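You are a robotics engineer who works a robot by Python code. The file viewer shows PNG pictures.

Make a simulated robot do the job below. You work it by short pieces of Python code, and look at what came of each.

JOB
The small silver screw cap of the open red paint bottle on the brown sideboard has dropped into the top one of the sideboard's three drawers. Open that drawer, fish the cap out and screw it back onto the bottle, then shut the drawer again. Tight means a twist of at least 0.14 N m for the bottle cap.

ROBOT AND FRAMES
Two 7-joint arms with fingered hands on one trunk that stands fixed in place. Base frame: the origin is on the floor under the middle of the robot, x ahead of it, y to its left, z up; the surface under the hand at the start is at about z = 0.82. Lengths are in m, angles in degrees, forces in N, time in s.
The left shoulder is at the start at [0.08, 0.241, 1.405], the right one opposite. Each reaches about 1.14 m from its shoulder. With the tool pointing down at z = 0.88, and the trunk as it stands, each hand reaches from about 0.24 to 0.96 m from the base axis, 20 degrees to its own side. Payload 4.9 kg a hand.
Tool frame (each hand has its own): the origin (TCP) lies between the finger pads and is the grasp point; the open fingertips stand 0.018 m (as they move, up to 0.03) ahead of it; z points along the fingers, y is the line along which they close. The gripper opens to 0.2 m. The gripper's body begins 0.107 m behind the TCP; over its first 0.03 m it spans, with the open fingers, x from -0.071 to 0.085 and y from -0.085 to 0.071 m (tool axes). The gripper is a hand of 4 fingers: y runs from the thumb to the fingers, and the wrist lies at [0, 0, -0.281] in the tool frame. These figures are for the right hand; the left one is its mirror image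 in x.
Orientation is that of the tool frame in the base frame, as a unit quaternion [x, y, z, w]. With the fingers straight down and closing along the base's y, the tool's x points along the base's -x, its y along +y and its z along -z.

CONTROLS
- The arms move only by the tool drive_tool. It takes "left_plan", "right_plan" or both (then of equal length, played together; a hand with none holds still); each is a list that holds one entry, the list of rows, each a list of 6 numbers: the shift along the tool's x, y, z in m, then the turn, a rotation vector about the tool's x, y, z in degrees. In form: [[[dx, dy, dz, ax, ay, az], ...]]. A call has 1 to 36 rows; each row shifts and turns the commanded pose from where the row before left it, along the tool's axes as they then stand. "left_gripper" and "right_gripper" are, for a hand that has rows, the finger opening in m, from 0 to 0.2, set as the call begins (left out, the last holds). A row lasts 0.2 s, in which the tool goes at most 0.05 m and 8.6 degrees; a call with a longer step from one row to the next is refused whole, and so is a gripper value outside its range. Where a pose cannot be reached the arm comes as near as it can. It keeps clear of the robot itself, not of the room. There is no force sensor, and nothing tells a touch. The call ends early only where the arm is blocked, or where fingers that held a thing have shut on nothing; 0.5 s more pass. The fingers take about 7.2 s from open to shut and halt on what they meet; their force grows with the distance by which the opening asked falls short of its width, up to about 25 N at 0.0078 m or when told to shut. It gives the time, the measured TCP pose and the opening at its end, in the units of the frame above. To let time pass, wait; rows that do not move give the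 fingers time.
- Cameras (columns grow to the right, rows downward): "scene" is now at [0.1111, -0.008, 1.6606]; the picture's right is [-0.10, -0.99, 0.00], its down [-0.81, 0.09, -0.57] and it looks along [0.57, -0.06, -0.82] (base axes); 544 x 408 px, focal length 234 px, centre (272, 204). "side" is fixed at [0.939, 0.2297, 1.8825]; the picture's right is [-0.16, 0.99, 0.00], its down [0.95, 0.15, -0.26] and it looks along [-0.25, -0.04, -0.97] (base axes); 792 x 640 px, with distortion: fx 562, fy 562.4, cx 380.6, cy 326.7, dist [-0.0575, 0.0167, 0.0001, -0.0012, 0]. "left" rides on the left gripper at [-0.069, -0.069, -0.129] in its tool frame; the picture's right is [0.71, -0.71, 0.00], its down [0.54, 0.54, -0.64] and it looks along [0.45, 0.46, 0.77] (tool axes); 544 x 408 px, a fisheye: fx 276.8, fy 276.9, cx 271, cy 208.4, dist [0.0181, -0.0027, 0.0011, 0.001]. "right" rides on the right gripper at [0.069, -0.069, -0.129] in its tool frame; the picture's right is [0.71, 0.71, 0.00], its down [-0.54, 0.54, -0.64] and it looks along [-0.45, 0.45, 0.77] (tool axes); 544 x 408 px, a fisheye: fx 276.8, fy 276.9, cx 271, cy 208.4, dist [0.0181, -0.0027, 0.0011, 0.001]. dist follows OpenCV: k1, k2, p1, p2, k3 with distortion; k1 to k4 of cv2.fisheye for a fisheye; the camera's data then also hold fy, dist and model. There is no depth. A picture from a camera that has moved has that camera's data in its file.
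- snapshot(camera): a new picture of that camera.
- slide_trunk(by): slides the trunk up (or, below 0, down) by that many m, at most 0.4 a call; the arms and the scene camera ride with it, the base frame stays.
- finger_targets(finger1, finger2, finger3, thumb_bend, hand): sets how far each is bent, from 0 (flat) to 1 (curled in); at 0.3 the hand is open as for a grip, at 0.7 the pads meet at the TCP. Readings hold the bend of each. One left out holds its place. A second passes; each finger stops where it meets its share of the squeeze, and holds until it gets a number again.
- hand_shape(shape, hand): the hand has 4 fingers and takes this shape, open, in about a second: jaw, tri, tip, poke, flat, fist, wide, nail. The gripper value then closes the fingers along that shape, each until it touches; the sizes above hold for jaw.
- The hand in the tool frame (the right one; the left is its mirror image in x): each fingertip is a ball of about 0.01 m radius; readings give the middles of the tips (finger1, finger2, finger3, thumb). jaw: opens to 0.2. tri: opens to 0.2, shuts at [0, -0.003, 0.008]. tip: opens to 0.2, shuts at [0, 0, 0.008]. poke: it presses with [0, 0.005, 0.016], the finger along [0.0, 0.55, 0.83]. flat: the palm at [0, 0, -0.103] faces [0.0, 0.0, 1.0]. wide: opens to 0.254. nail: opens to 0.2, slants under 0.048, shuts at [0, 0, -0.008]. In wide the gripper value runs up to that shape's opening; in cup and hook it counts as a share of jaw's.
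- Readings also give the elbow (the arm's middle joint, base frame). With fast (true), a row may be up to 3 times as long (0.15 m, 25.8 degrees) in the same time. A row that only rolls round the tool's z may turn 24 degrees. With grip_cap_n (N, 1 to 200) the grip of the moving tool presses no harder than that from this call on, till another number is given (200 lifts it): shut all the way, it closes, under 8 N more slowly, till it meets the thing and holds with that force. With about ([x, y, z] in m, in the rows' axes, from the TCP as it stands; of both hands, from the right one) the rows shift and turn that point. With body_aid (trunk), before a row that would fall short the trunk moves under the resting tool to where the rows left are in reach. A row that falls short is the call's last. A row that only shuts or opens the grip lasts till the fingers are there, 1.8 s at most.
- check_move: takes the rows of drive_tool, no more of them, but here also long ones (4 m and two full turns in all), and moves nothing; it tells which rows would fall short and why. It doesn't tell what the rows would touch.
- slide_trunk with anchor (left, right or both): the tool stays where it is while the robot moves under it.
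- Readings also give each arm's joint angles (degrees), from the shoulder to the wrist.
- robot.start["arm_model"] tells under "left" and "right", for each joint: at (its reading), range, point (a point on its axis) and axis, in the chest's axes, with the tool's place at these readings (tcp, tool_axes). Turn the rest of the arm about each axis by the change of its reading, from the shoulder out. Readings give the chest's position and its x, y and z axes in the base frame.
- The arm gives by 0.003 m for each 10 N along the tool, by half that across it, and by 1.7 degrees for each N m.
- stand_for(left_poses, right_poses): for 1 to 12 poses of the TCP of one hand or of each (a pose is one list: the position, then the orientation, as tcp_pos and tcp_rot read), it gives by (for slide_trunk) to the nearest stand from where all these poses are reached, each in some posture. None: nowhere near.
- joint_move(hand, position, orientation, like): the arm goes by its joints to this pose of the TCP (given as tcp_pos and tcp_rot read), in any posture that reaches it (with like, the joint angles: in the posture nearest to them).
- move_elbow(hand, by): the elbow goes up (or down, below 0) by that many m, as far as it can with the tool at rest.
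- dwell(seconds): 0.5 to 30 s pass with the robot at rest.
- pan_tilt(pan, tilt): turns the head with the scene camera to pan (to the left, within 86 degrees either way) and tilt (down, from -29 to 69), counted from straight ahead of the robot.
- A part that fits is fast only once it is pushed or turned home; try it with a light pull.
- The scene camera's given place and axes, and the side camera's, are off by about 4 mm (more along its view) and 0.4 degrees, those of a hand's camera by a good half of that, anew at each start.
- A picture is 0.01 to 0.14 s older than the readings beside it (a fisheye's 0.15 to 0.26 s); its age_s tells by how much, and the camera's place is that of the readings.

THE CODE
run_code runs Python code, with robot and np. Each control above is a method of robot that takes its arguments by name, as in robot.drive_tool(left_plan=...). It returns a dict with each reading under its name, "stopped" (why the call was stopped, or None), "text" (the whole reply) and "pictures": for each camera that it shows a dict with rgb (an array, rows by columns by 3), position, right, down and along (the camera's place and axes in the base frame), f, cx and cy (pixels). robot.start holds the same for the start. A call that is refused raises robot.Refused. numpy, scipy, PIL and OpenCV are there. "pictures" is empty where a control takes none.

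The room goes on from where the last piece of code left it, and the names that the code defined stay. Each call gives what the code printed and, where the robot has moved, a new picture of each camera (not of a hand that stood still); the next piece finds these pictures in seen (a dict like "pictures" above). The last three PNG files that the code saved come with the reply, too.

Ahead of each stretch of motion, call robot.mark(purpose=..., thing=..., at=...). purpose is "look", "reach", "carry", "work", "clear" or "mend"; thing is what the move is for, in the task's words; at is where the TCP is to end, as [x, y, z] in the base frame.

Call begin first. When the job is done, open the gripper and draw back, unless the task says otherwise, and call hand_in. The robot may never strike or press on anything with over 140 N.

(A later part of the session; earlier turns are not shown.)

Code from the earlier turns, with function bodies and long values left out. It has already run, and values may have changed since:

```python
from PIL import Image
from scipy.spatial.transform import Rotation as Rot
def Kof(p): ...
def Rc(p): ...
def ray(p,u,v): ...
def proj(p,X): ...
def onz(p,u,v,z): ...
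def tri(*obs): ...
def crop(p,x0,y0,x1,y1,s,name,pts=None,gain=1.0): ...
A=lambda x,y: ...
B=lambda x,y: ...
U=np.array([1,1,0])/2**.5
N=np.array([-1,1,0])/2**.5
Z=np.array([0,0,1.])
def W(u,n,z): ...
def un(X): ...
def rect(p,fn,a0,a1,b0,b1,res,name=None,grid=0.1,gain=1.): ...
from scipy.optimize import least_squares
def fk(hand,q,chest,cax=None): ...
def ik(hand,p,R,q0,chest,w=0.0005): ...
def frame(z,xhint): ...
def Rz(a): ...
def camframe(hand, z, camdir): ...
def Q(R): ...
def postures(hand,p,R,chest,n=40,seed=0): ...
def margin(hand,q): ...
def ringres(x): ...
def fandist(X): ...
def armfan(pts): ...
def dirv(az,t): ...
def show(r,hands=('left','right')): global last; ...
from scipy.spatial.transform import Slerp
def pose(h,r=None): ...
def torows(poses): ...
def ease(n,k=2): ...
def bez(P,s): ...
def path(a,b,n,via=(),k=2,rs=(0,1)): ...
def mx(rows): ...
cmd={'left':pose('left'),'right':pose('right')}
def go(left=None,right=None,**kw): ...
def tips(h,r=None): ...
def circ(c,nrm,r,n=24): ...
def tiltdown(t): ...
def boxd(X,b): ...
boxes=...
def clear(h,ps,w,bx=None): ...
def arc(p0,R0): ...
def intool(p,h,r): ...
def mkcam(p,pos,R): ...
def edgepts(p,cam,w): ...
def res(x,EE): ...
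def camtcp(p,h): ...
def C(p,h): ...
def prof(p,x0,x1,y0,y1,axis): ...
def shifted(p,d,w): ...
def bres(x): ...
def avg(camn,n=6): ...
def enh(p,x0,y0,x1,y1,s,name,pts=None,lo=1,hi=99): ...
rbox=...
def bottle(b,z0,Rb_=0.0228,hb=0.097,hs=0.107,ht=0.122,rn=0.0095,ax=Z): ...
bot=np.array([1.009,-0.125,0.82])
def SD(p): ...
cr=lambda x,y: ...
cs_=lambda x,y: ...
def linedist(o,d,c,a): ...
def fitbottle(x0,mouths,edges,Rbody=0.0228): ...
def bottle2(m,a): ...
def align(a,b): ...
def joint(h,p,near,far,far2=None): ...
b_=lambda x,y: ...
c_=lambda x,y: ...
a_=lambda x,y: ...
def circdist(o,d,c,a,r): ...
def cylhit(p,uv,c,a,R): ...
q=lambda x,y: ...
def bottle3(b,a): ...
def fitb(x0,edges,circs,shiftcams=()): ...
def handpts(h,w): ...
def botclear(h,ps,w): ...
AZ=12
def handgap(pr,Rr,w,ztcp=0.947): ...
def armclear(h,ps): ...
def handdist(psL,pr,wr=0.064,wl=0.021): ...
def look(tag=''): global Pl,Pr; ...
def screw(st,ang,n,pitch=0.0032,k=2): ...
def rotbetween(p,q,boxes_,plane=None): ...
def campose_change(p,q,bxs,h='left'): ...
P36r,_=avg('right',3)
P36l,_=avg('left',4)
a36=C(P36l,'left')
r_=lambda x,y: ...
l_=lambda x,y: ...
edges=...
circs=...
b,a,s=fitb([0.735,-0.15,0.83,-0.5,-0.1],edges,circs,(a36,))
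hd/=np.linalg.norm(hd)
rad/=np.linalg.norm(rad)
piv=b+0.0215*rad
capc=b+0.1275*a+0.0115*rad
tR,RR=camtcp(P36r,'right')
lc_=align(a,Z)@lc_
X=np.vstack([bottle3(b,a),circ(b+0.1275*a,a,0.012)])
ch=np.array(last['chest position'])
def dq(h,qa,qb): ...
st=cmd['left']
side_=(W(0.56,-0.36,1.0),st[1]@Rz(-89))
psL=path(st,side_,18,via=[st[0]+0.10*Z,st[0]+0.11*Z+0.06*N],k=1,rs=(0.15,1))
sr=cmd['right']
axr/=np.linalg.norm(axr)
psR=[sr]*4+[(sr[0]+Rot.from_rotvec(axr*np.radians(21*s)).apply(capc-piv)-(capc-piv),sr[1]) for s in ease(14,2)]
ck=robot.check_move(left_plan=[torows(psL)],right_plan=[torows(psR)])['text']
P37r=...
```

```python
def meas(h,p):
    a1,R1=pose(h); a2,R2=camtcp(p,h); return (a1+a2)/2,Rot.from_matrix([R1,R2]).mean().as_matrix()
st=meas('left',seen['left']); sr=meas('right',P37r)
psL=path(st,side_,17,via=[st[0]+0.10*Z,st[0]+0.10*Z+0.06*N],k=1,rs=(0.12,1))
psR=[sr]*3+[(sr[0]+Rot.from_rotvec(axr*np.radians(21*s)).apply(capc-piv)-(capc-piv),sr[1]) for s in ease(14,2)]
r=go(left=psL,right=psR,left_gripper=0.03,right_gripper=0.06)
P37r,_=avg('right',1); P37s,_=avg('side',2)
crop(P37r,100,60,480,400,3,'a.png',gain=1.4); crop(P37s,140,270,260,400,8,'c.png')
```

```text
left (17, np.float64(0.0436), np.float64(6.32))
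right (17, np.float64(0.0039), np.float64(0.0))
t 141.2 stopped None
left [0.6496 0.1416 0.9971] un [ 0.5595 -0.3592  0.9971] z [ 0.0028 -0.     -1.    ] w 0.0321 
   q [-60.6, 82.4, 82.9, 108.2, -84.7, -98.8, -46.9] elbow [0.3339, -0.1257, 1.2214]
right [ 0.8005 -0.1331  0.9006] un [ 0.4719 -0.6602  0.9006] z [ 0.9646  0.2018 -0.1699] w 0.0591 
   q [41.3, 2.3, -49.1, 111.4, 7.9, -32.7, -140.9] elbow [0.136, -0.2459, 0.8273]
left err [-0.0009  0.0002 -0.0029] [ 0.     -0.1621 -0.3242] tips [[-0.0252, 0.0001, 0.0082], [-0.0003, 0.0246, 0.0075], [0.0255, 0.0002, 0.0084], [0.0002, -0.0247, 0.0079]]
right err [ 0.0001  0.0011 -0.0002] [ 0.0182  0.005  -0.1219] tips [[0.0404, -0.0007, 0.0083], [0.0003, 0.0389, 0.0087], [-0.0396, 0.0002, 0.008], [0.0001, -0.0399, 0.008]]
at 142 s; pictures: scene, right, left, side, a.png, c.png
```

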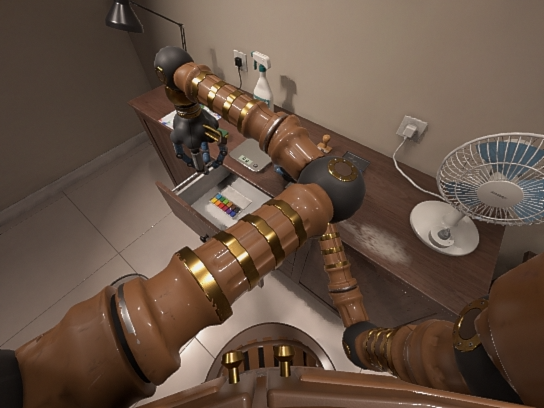

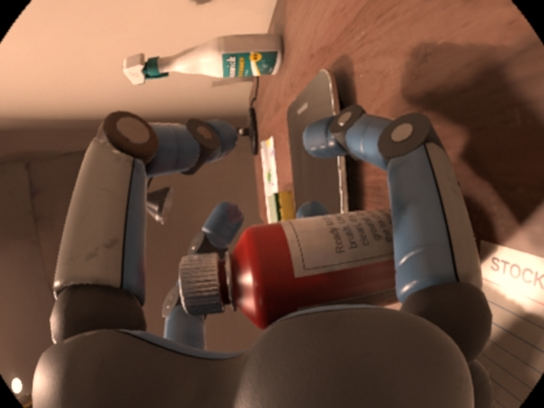

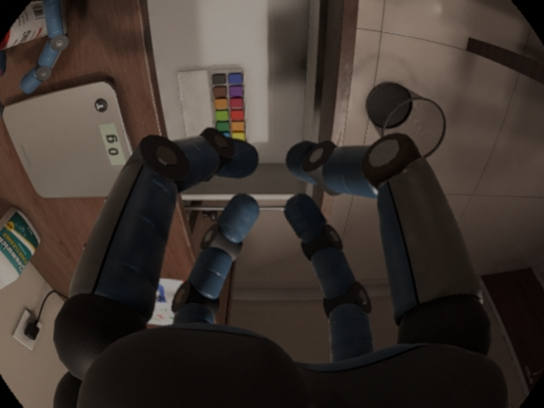

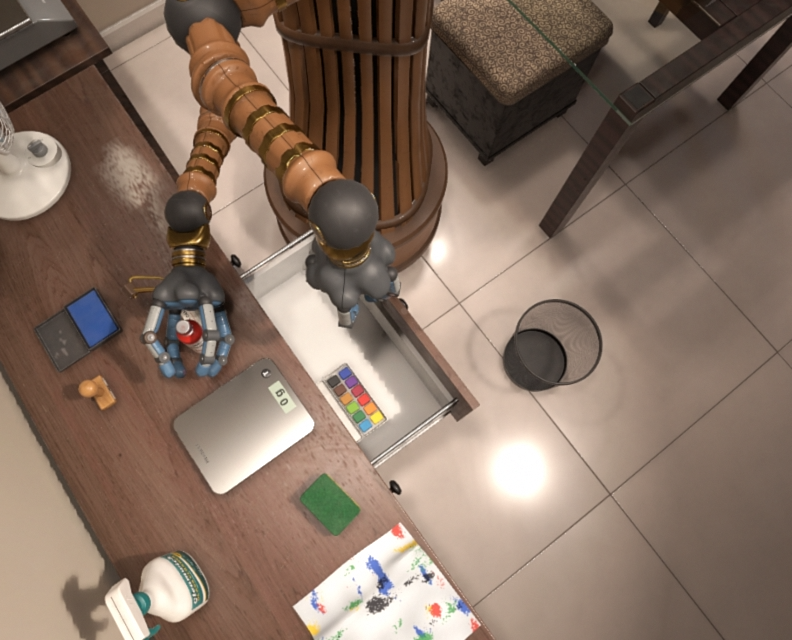

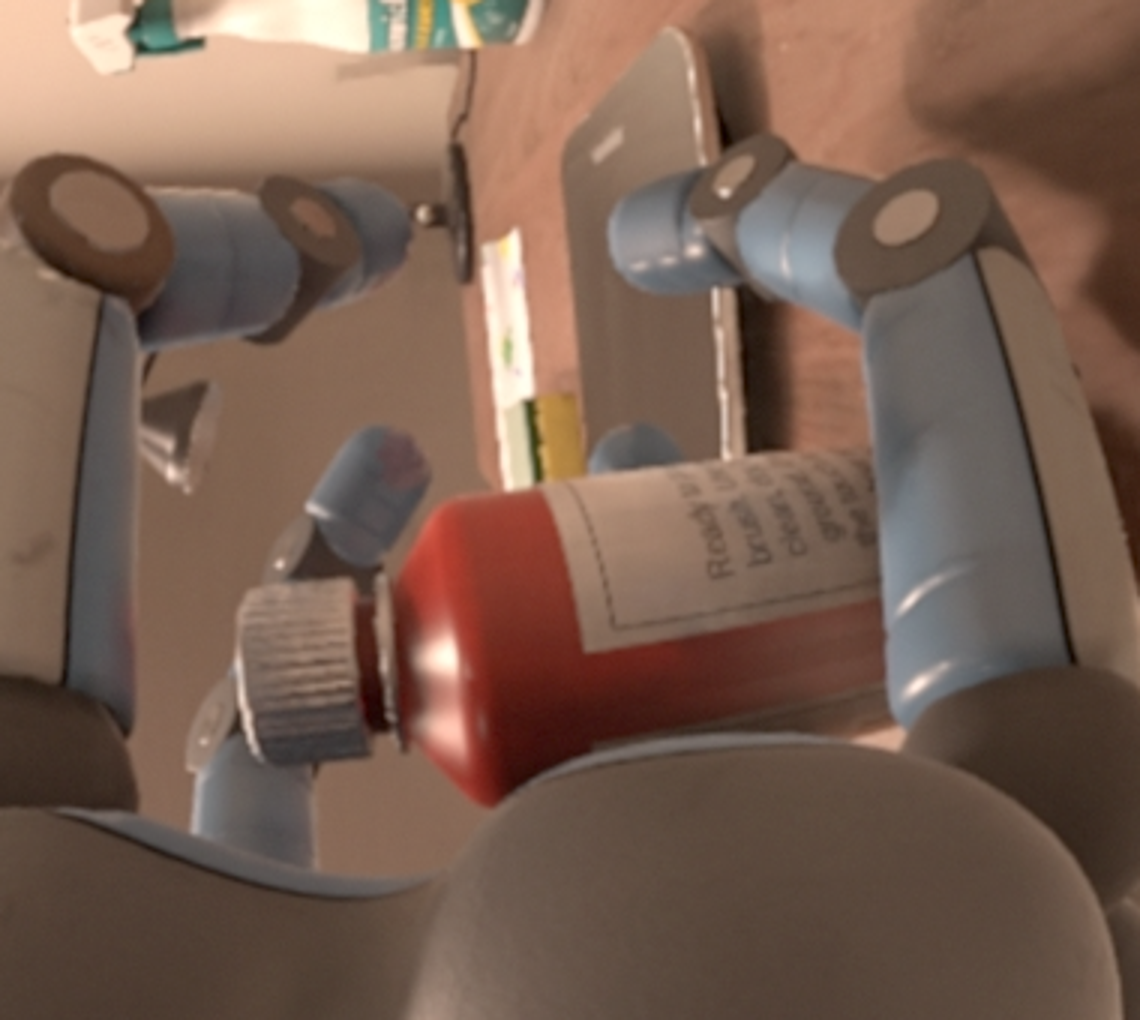

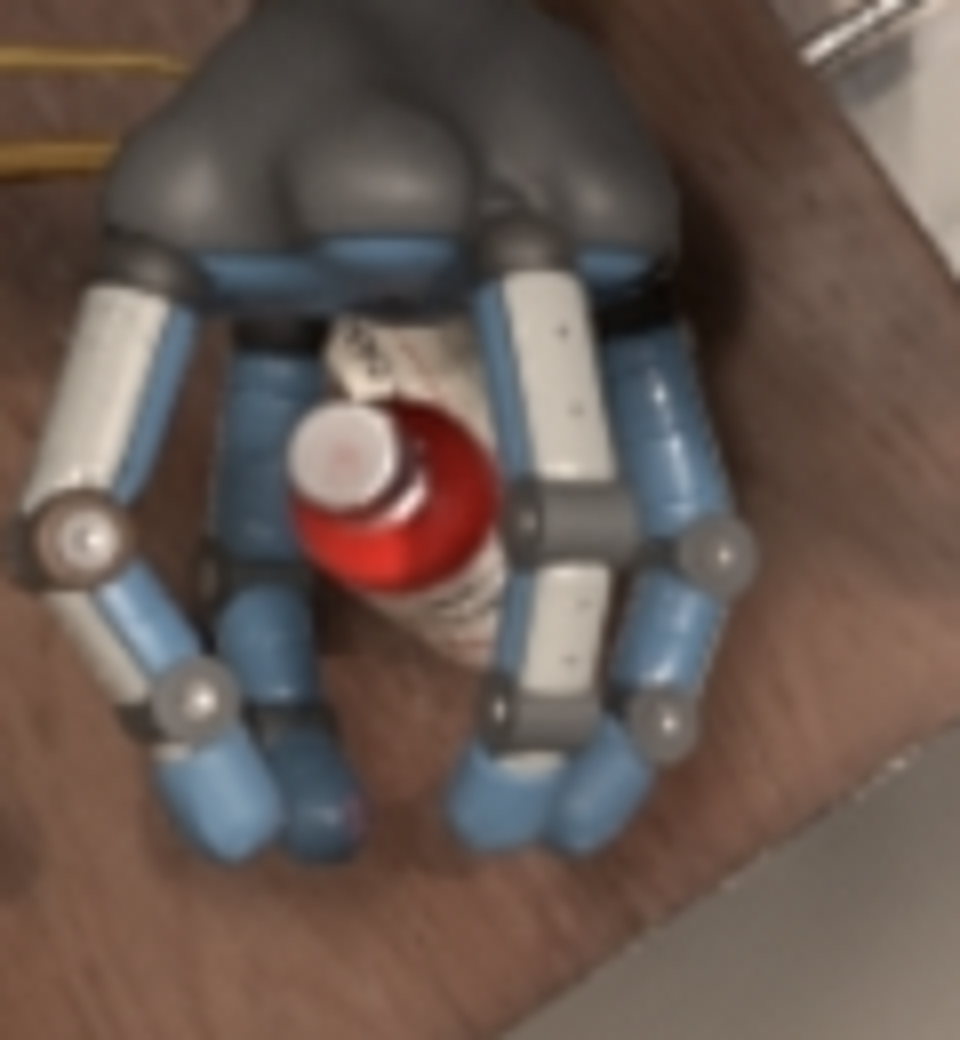

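```python
P38r,_=avg('right',3); P38s,_=avg('side',3)
print('still?',np.abs(P38r['rgb']-P37r['rgb'])[230:300,185:380].mean())
r_=lambda x,y:(99.5+x/3,59.5+y/3)
ct,e=tri((P37r,*r_(258,676)),(SD(P37s),139.5+342/8,269.5+456/8)); print('cap top',ct,e)
f=least_squares(lambda x:[linedist(*ray(P37r,*r_(*e)),np.r_[x,0],Z)-R_ for e,R_ in (((540,485),.0228),((850,449),.0228),((495,806),.0228),((320,579),.0122),((320,763),.0122))],ct[:2]); print(f.x,f.fun)
bw=np.r_[(f.x+ct[:2])/2,0.8205]
lc_=cylhit(P37r,r_(585,653),np.r_[f.x,0],Z,.0228)[:2]-f.x; yaw=np.degrees(np.arctan2(lc_[1],lc_[0])); print('label corner az',yaw,camtcp(P37r,'right')[0]-cmd['right'][0])
home=W(0.603,-0.803,0.8205); print(home,np.linalg.norm(home[:2]-bot[:2]))
dyaw=-99-yaw
Rg=camframe('right',dirv(7-dyaw,75),dirv(7-dyaw-90,0)); gg=np.r_[bw[:2],0.893]-0.007*Rg[:,2]
psG=[cmd['right']]*2+path(cmd['right'],(gg,Rg),15,via=[cmd['right'][0]+[-0.02,-0.005,0.003]],k=3)
ws=np.minimum(0.06+np.arange(len(psG))*0.0055,0.095)
print(mx(torows(psG)),[botclear('right',[p],w)[0] for p,w in zip(psG,ws)],clear('right',psG,0.095,rbox))
Rz_=Rot.from_euler('z',dyaw,degrees=True).as_matrix(); Rhm=Rz_@Rg; ghm=home+Rz_@(gg-bw)
psB=path((gg,Rg),(ghm,Rhm),16,via=[gg+0.07*Z,ghm+0.07*Z+[-0.03,-0.03,0]])
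print(armclear('right',psG[::2]+psB[::3]))
print(robot.check_move(right_plan=[torows(psG+psB[1:])])['text'])
crop(P38r,165,235,265,335,10,'a.png',gain=1.4)
```

```text
still? 1.6473992673992675
cap top [ 0.7447 -0.1456  0.948 ] [0.0013, 0.0013]
[ 0.7455 -0.147 ] [-0.0001 -0.0003 -0.0007  0.0007  0.001 ]
label corner az -118.69200097765597 [ 0.0006 -0.0007  0.    ]
[ 0.9942 -0.1414  0.8205] 0.02211184808720967
(17, np.float64(0.0058), np.float64(5.77)) [0.0141, 0.0152, 0.0164, 0.0174, 0.0181, 0.0172, 0.0157, 0.0111, 0.006, 0.0015, -0.0011, -0.0009, 0.0018, 0.0066, 0.0126, 0.0177, 0.0213, 0.0229] {'top': 0.0166, 'scale': 0.0194, 'stamp': 0.1172, 'spray': 0.287}
[[ 0.0516  0.2461  0.1377 -0.2524  0.8273]
 [ 0.0516  0.2461  0.1377 -0.2524  0.8273]
 [ 0.0635  0.2448  0.146  -0.2575  0.8286]
 [ 0.0794  0.2403  0.1748 -0.2734  0.835 ]
 [ 0.0724  0.2292  0.2195 -0.2921  0.8493]
 [ 0.0488  0.2117  0.268  -0.3047  0.8706]
 [ 0.0384  0.1924  0.3127 -0.3086  0.8958]
 [ 0.0493  0.1777  0.35   -0.3052  0.9212]
 [ 0.0743  0.1355  0.3784 -0.3341  0.9523]
 [ 0.0851  0.1196  0.3856 -0.346   0.9631]
 [ 0.1078  0.0983  0.4035 -0.3562  0.9858]
 [ 0.1471  0.0821  0.4349 -0.3538  1.0251]
 [ 0.1947  0.0874  0.468  -0.3368  1.0727]
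 [ 0.2456  0.1276  0.4971 -0.2983  1.1236]
 [ 0.2888  0.1878  0.5137 -0.2457  1.1668]]
every row is in reach
right fingertips at the last pose, as now bent (base frame): [[0.971, -0.172, 0.884], [0.966, -0.117, 0.883], [1.019, -0.11, 0.899], [1.026, -0.166, 0.899]]
at 142 s; pictures: scene, side, a.png
```

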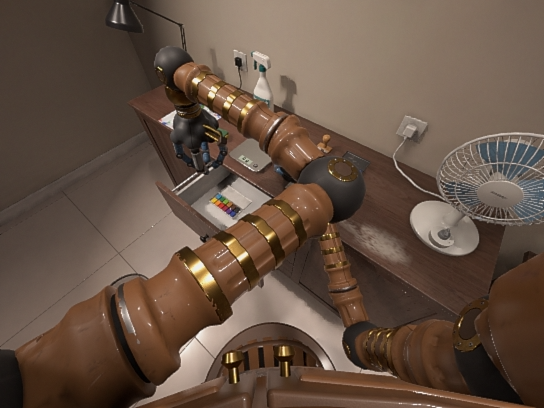

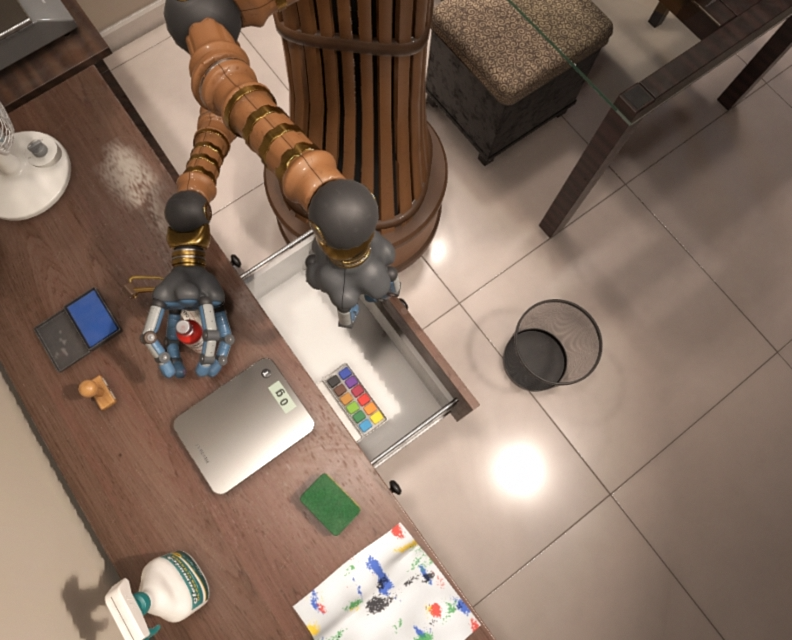

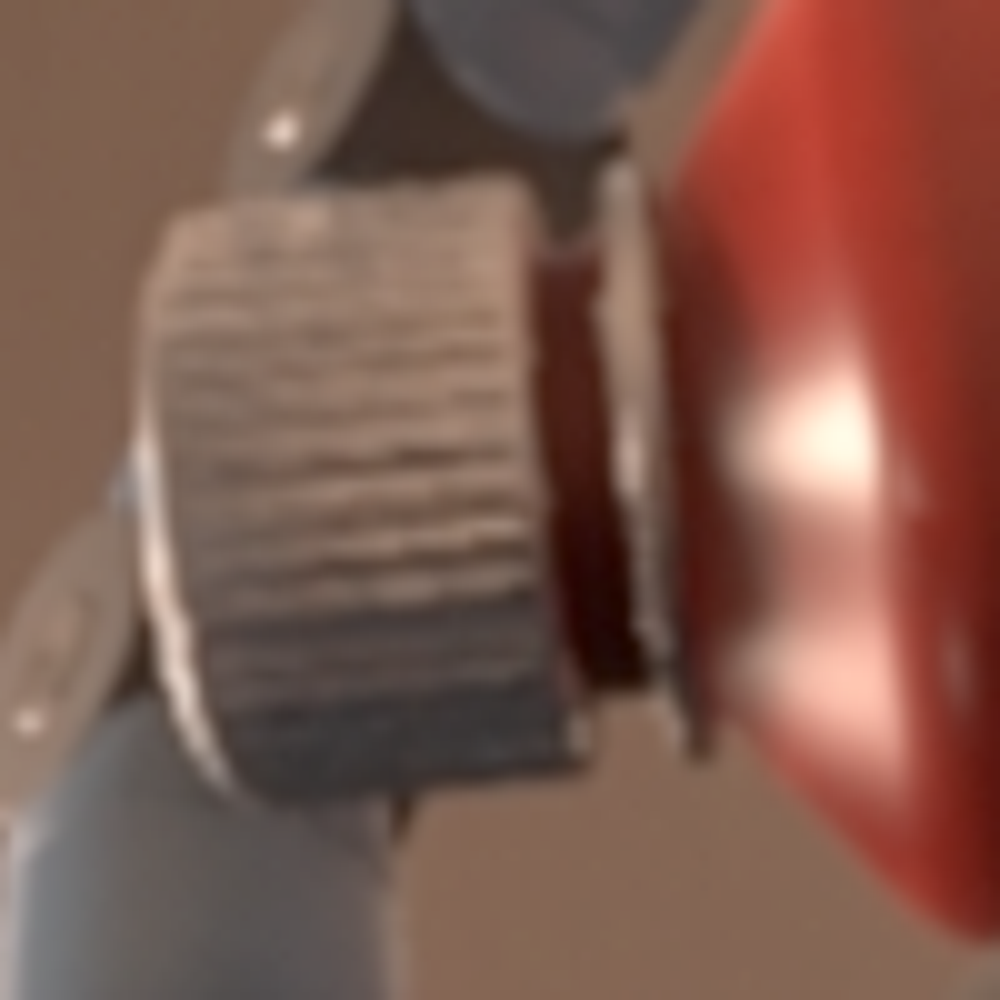

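```python
AZg,AZh=-5,13
Rg=camframe('right',dirv(AZg,76),dirv(AZg-90,0)); gg=np.r_[bw[:2],0.893]-0.007*Rg[:,2]
p0=cmd['right'][0]; psG=[cmd['right']]*2
for s in ease(15,3)[1:]:
    az=AZ+(AZg-AZ)*np.clip((s-0.72)/0.28,0,1); R=camframe('right',dirv(az,10+66*s),dirv(az-90,0))
    psG.append((bez([p0,p0-0.035*dirv(AZ,0)+0.004*Z,gg],s),R))
ws=np.minimum(0.06+np.arange(len(psG))*0.0055,0.1)
bc=[botclear('right',[p],w)[0] for p,w in zip(psG,ws)]; print(mx(torows(psG)),bc,clear('right',psG,0.1,rbox))
Rz_=Rot.from_euler('z',AZh-AZg,degrees=True).as_matrix(); Rhm=Rz_@Rg; ghm=home+Rz_@(gg-bw)
psB=path((gg,Rg),(ghm,Rhm),16,via=[gg+0.07*Z,ghm+0.07*Z+[-0.03,-0.03,0]])
ck=robot.check_move(right_plan=[torows(psG+psB[1:])])['text']; print(ck.split('\n')[0])
if ck.startswith('every') and min(bc)>0.007 and mx(torows(psG))[2]<8.5:
    robot.mark(purpose='reach',thing='red paint bottle',at=gg.tolist())
    r=go(right=psG,right_gripper=0.1)
    P39r,_=avg('right',2); P39s,_=avg('side',2)
    crop(P39r,130,80,400,300,4,'a.png',pts=proj(P39r,np.vstack([bottle3(bw,Z),tips('right')])),gain=1.3); print(camtcp(P39r,'right')[0]-gg)
```

```text
(16, np.float64(0.0055), np.float64(7.47)) [0.0141, 0.0152, 0.0169, 0.0179, 0.0183, 0.0172, 0.0137, 0.011, 0.0093, 0.009, 0.0101, 0.0125, 0.0152, 0.0189, 0.0222, 0.0245, 0.0255] {'top': 0.0153, 'scale': 0.0179, 'stamp': 0.1158, 'spray': 0.2868}
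every row is in reach
right (16, np.float64(0.0055), np.float64(7.47))
t 145.8 stopped None
right [ 0.7434 -0.146   0.8991] un [ 0.4224 -0.6289  0.8991] z [ 0.2434 -0.019  -0.9697] w 0.0994 
   q [24.1, 41.5, -47.5, 101.8, 26.1, -115.4, -96.4] elbow [0.3816, -0.3418, 0.9587]
right err [ 0.      0.0002 -0.0007] [ 0.1092 -0.1388  0.0599] tips [[0.0599, 0.0002, 0.0081], [-0.0003, 0.0598, 0.0087], [-0.0604, -0.0004, 0.0075], [-0.0005, -0.0595, 0.0081]]
[ 0.001  -0.0003  0.0008]
at 146 s; pictures: scene, right, side, a.png
```

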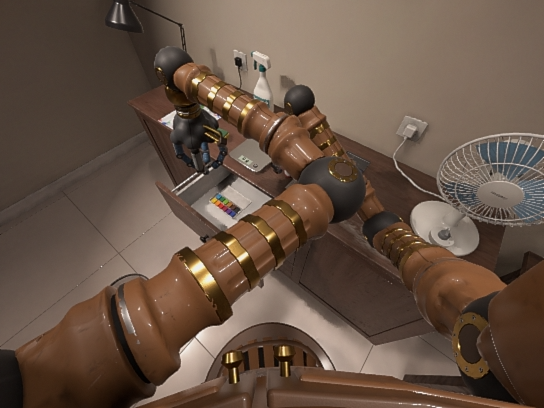

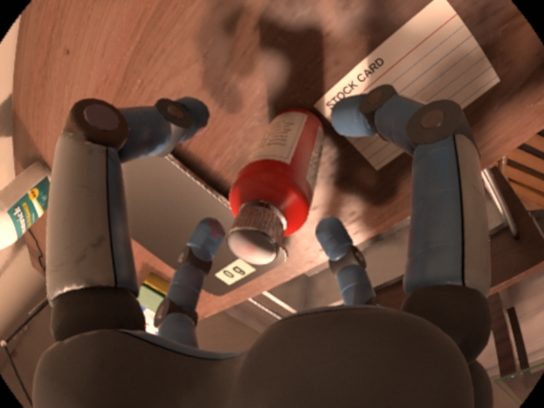

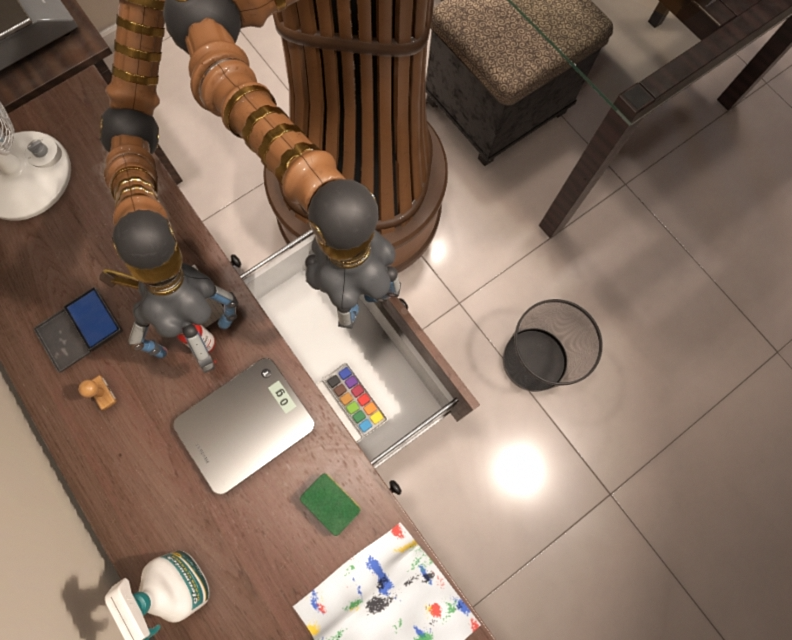

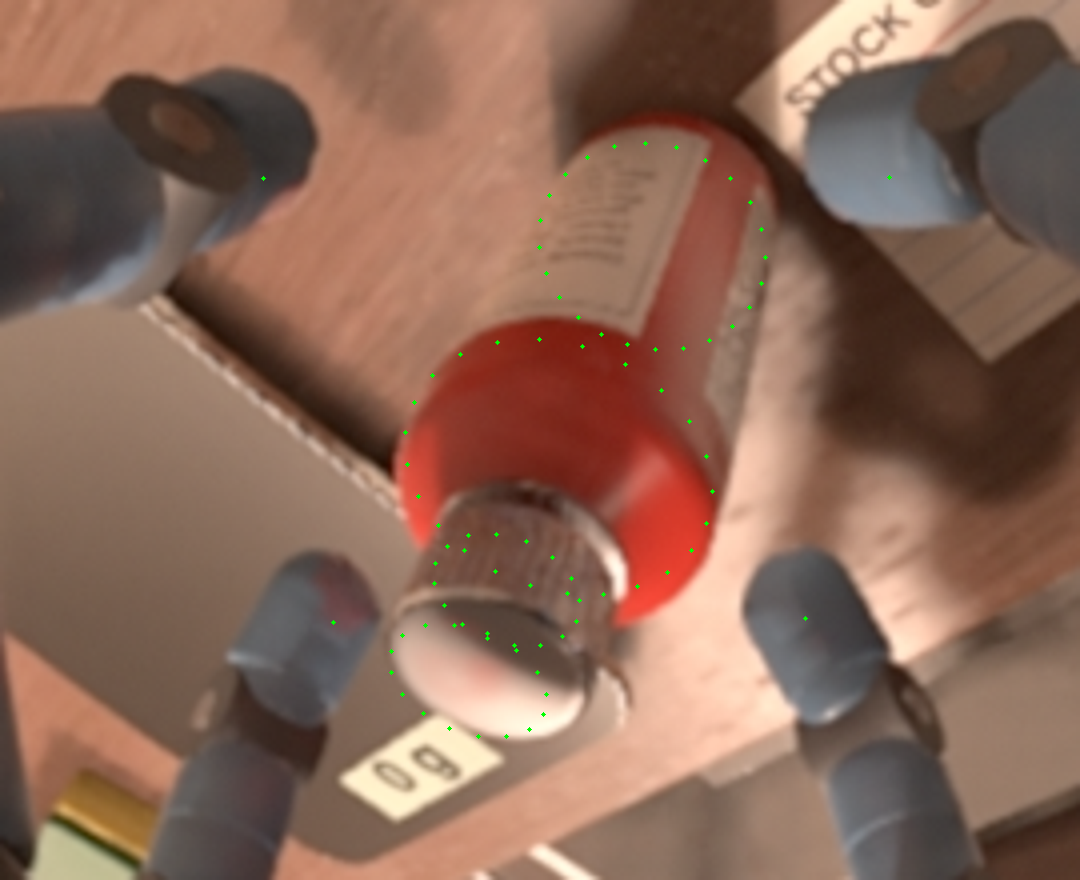

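```python
r=go(right=[cmd['right']]*3,right_gripper=0.0,grip_cap_n=9)
if r['right_gripper_width']>0.05: r=robot.dwell(seconds=0.7); show(r,('right',))
robot.mark(purpose='carry',thing='red paint bottle',at=ghm.tolist())
l1=gg+0.02*Z+np.array([0.004,-0.002,0])
r=go(right=[cmd['right']]+path(cmd['right'],(l1,Rg),3,k=1))
P40r,_=avg('right',2); P40s,_=avg('side',2)
crop(P40r,130,80,400,300,4,'a.png',pts=proj(P39r,bottle3(bw,Z)),gain=1.3)
a=np.hstack([q['rgb'][300:380,160:240] for q in (P39s,P40s)]).astype(np.uint8); Image.fromarray(a).resize((a.shape[1]*8,a.shape[0]*8),Image.BICUBIC).save('b.png')
```

```text
right (2, np.float64(0.0), np.float64(0.0))
t 149.0 stopped None
right [ 0.7431 -0.1459  0.8988] un [ 0.4223 -0.6286  0.8988] z [ 0.2423 -0.0218 -0.97  ] w 0.0405 
   q [24.0, 41.4, -47.4, 101.8, 26.0, -115.5, -96.4] elbow [0.3816, -0.3418, 0.9587]
right err [-0.0003  0.0003 -0.001 ] [-0.0238 -0.0768 -0.0655] tips [[0.034, -0.0003, 0.0081], [0.0004, 0.0291, 0.0088], [-0.0242, 0.0006, 0.0079], [0.0, -0.0292, 0.0084]]
right (4, np.float64(0.0102), np.float64(0.0))
t 150.3 stopped None
right [ 0.7479 -0.1482  0.919 ] un [ 0.4241 -0.6336  0.919 ] z [ 0.2423 -0.0218 -0.97  ] w 0.0405 
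   q [25.9, 45.2, -50.5, 101.7, 30.6, -115.6, -93.2] elbow [0.3963, -0.3584, 0.979]
right err [ 0.0005 -0.     -0.0008] [-0.0238 -0.0768 -0.0655] tips [[0.034, -0.0003, 0.0081], [0.0004, 0.0291, 0.0088], [-0.0242, 0.0006, 0.0079], [0.0, -0.0292, 0.0084]]
at 150 s; pictures: scene, right, side, a.png, b.png
```

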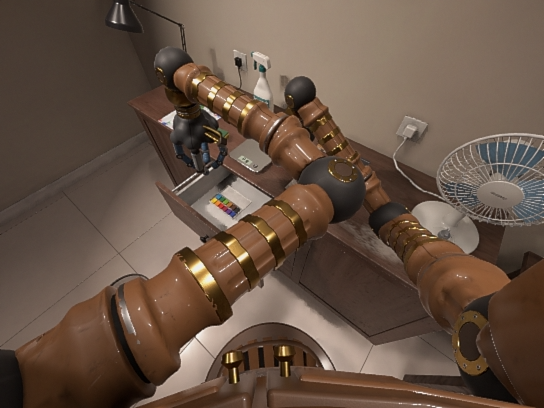

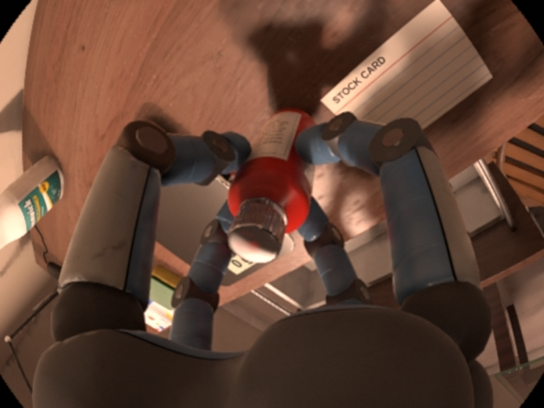

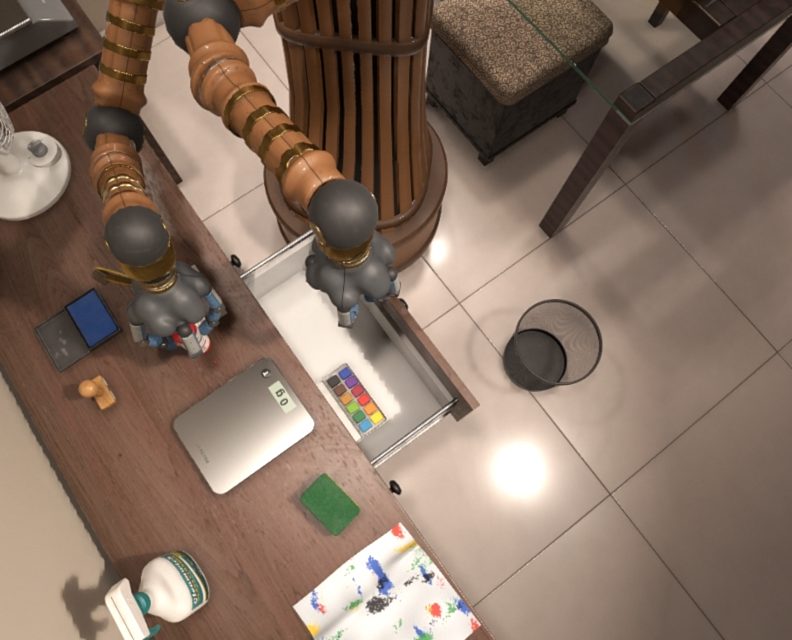

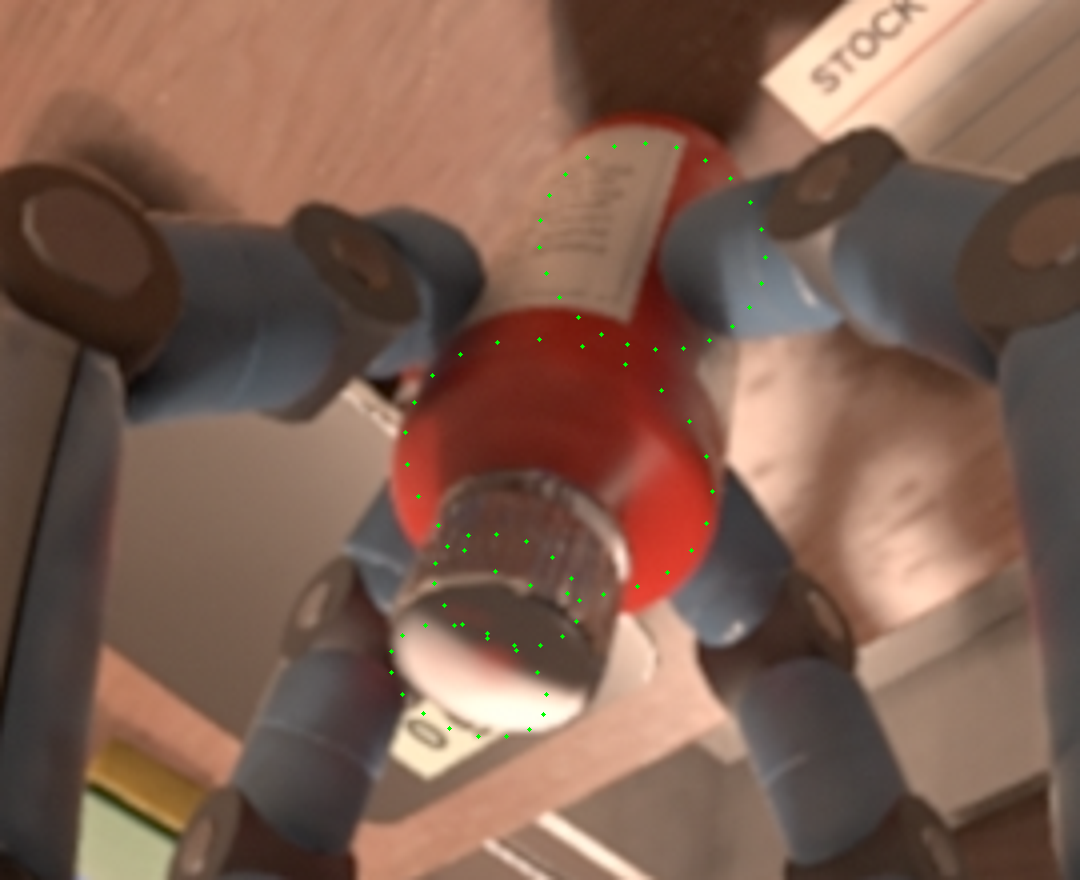

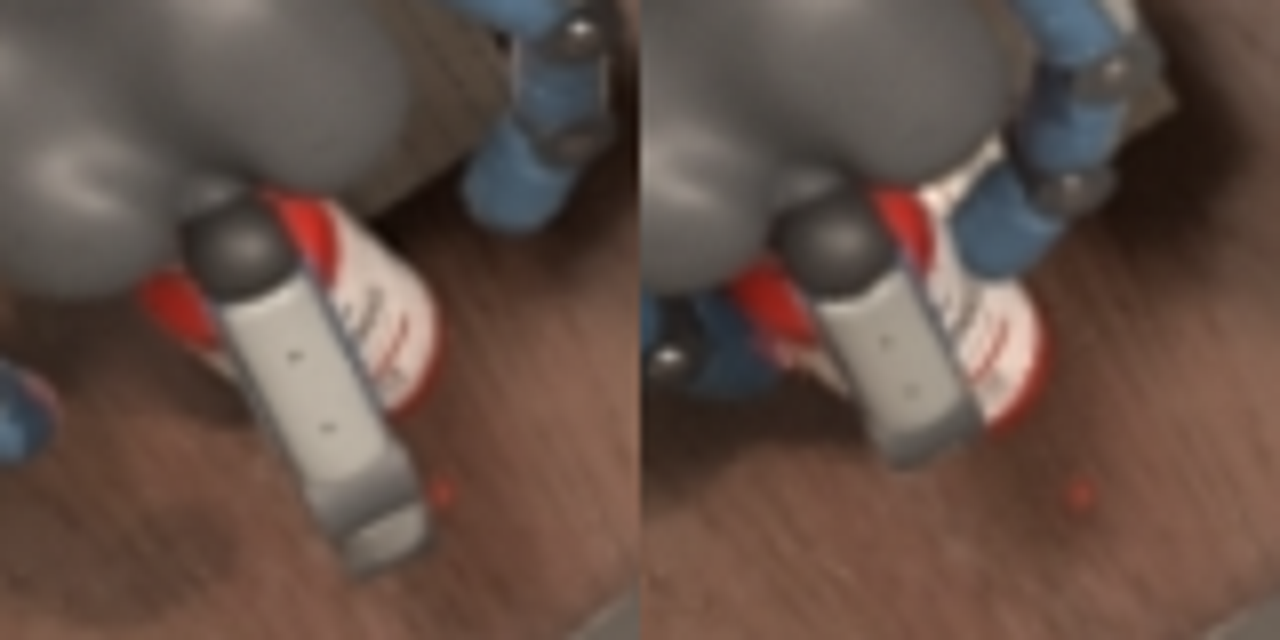

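```python
end=ghm-0.001*Z
psB=path(cmd['right'],(end,Rhm),16,via=[l1+np.array([0.06,-0.015,0.035]),end+np.array([-0.02,-0.02,0.06]),end+0.03*Z],k=3,rs=(0,0.8))
ft=Rg.T@(bw-gg)
print([round(float(boxd(circ(p+R@ft,Z,0.023),boxes['scale']).min()),3) for p,R in psB],armclear('right',psB[::2])[:,1],clear('right',psB,0.075,rbox))
ck=robot.check_move(right_plan=[torows(psB)])['text']; print(ck.split('\n')[0])
if ck.startswith('every'):
    r=go(right=psB)
    P41r,_=avg('right',2); P41s,_=avg('side',2)
    crop(P41r,130,80,400,300,4,'a.png',pts=proj(P39r,bottle3(bw,Z)),gain=1.3)
    crop(P41s,90,400,230,520,8,'b.png',pts=proj(SD(P41s),bottle3(home,Z)))
```

```text
[0.067, 0.065, 0.059, 0.049, 0.036, 0.028, 0.029, 0.029, 0.027, 0.023, 0.018, 0.015, 0.015, 0.016, 0.017, 0.017, 0.017] [0.0986 0.0911 0.0787 0.0812 0.1048 0.1414 0.1784 0.1987 0.2019] {'top': 0.053, 'scale': 0.035, 'stamp': 0.0779, 'spray': 0.075}
every row is in reach
right (16, np.float64(0.0302), np.float64(1.73))
t 153.7 stopped None
right [ 0.9949 -0.1408  0.8979] un [ 0.6039 -0.8031  0.8979] z [ 0.2338  0.0615 -0.9703] w 0.0405 
   q [5.1, 73.9, -49.5, 29.7, 46.2, -79.6, -130.9] elbow [0.5168, -0.2459, 1.1769]
right err [ 0.0024  0.001  -0.0009] [0.4066 0.1113 0.0375] tips [[0.0329, 0.0003, 0.0078], [-0.0009, 0.0285, 0.007], [-0.0258, 0.0, 0.0073], [0.0, -0.0292, 0.0084]]
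at 154 s; pictures: scene, right, side, a.png, b.png
```

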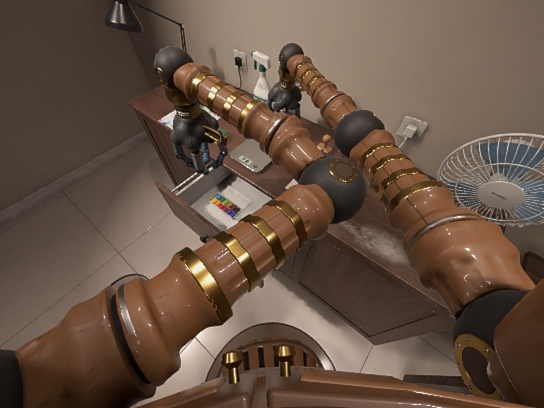

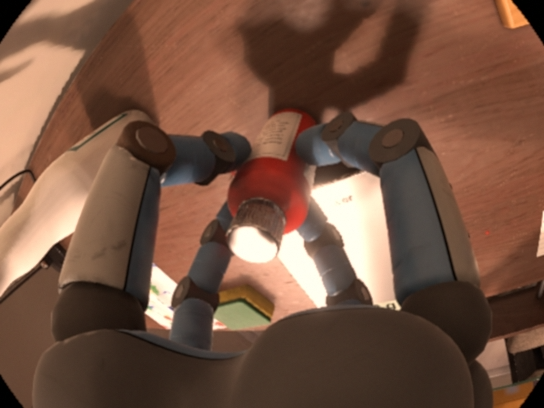

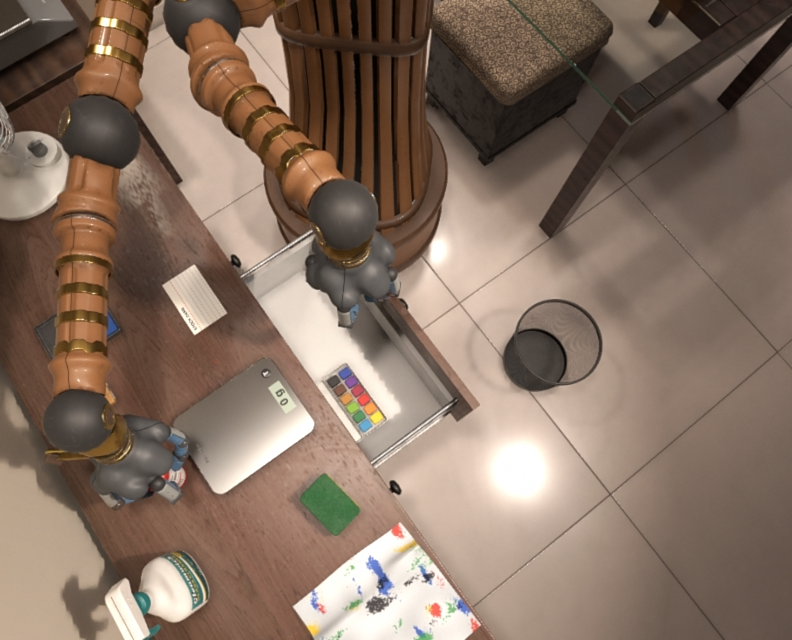

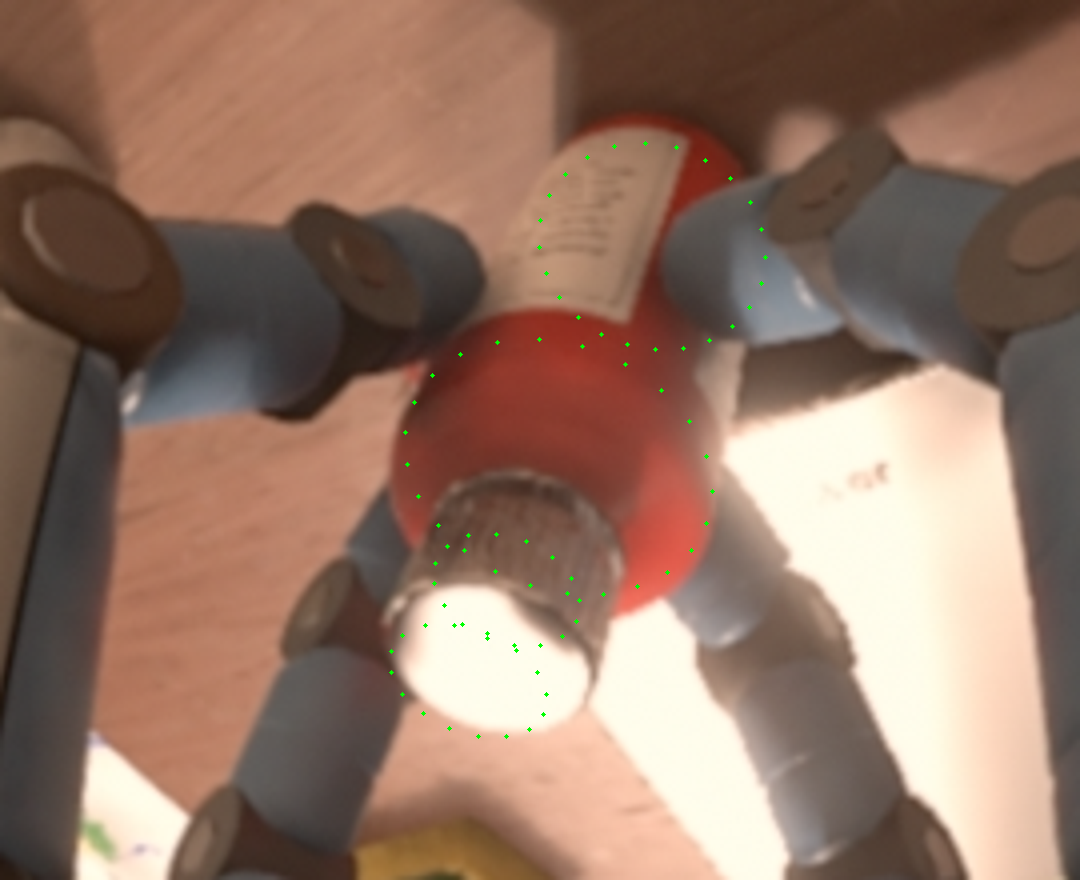

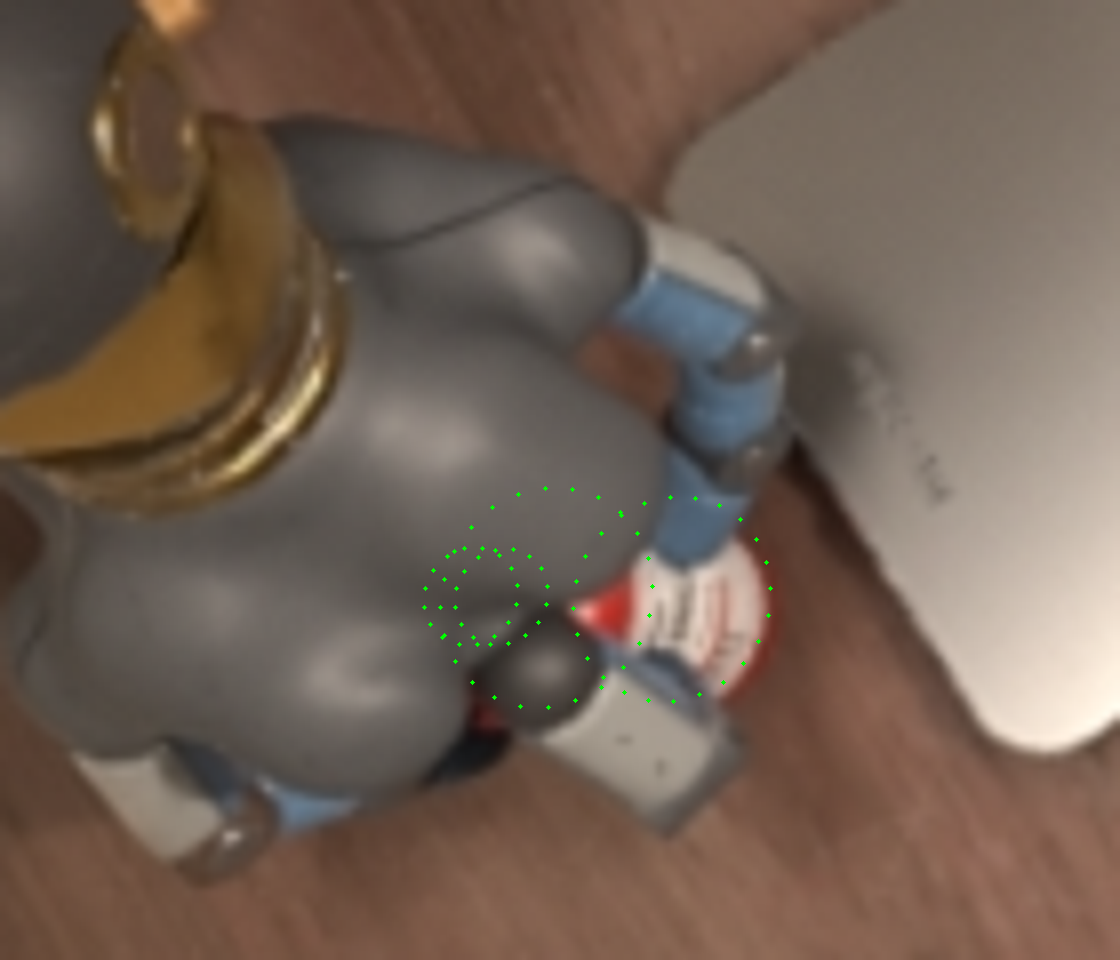

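```python
print(cmd['right'], pose('right'))
print(last['text'])
```

```text
(array([ 0.9925, -0.1418,  0.8988]), array([[-0.5095, -0.8276,  0.2357],
       [-0.8433,  0.5346,  0.0544],
       [-0.1711, -0.1711, -0.9703]])) (array([ 0.9949, -0.1408,  0.8979]), array([[-0.5092, -0.8283,  0.2338],
       [-0.8424,  0.5353,  0.0615],
       [-0.1761, -0.1657, -0.9703]]))
time: 153.7
left_tcp_pos: [0.6497, 0.1415, 0.9971]
left_tcp_rot: [0.709, 0.705, 0.001, 0.001]
left_gripper_width: 0.0321
left_shape: jaw
left_bend: [0.64, 0.64, 0.64, 0.63]
left_fingertips: [[-0.0252, 0.0001, 0.0082], [-0.0003, 0.0246, 0.0075], [0.0255, 0.0002, 0.0084], [0.0002, -0.0247, 0.0079]]
left_joint angles: [-60.9, 82.4, 82.8, 108.6, -84.6, -98.8, -47.1]
left_elbow: [0.332, -0.1275, 1.2199]
right_tcp_pos: [0.9949, -0.1408, 0.8979]
right_tcp_rot: [-0.481, 0.868, -0.03, 0.118]
right_gripper_width: 0.0405
right_shape: jaw
right_bend: [0.61, 0.63, 0.64, 0.62]
right_fingertips: [[0.0329, 0.0003, 0.0078], [-0.0009, 0.0285, 0.007], [-0.0258, 0.0, 0.0073], [0.0, -0.0292, 0.0084]]
right_joint angles: [5.1, 73.9, -49.5, 29.7, 46.2, -79.6, -130.9]
right_elbow: [0.5168, -0.2459, 1.1769]
right joints allow a turn about the tool's z of: [220.0, -40.0]
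trunk travel left (down, up): [-0.293, 0.547]
chest position: [0.0076, -0.002, 1.2744]
chest axes: [[1.0, 0.0, -0.0059], [0.0, 1.0, 0.0012], [0.0059, -0.0012, 1.0]]
head pan, tilt: [-6.0, 54.7]
at 154 s; pictures: none, as the robot has not moved
```

```python
bw=np.r_[home[:2],0.82]
a=cmd['right']; 
p1=a[0]+np.array([-0.012,-0.003,0.10])
pend=np.array([0.84,-0.24,1.06])
ps=path(a,(pend,a[1]),12,via=[p1,p1+np.array([-0.01,0,0.03])])
print(mx(torows(ps)))
print(np.array([p for p,R in ps]))
print(botclear('right',ps,0.085)); print(clear('right',ps,0.085,rbox)); print(armclear('right',ps))
print(robot.check_move(right_plan=[torows(ps)])['text'])
```

```text
(12, np.float64(0.0371), np.float64(0.0))
[[ 0.9925 -0.1418  0.8988]
 [ 0.9913 -0.1421  0.9086]
 [ 0.9889 -0.1427  0.9268]
 [ 0.9846 -0.144   0.951 ]
 [ 0.979  -0.1463  0.9718]
 [ 0.9713 -0.1502  0.9897]
 [ 0.9607 -0.1563  1.0052]
 [ 0.9466 -0.1652  1.0186]
 [ 0.9283 -0.1774  1.0303]
 [ 0.9048 -0.1935  1.0409]
 [ 0.8757 -0.2142  1.0506]
 [ 0.8527 -0.2308  1.0569]
 [ 0.84   -0.24    1.06  ]]
[0.0181, 0.0173, 0.0168, 0.0231, 0.0285, 0.0395, 0.0517, 0.0643, 0.0782, 0.0966, 0.1227, 0.1454, 0.1586]
{'top': 0.0521, 'scale': 0.0341, 'stamp': 0.0836, 'spray': 0.0729}
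[[ 0.2932  0.196   0.5201 -0.2405  1.1826]
 [ 0.3029  0.1905  0.52   -0.2466  1.1821]
 [ 0.3048  0.1822  0.52   -0.2562  1.1828]
 [ 0.3068  0.1716  0.5199 -0.2678  1.1848]
 [ 0.3077  0.161   0.5193 -0.2791  1.1857]
 [ 0.3062  0.1483  0.5177 -0.2919  1.1842]
 [ 0.3019  0.1322  0.5148 -0.3071  1.1799]
 [ 0.2946  0.1124  0.5101 -0.3251  1.1726]
 [ 0.2845  0.0887  0.503  -0.346   1.1625]
 [ 0.2718  0.0617  0.4929 -0.3696  1.1498]
 [ 0.2569  0.0326  0.4791 -0.3955  1.1349]
 [ 0.246   0.0141  0.4674 -0.4139  1.124 ]
 [ 0.2403  0.0061  0.4608 -0.4234  1.1183]]
every row is in reach
right fingertips at the last pose, as now bent (base frame): [[0.825, -0.267, 1.046], [0.818, -0.222, 1.048], [0.855, -0.218, 1.056], [0.866, -0.254, 1.056]]
at 154 s; pictures: scene, side
```

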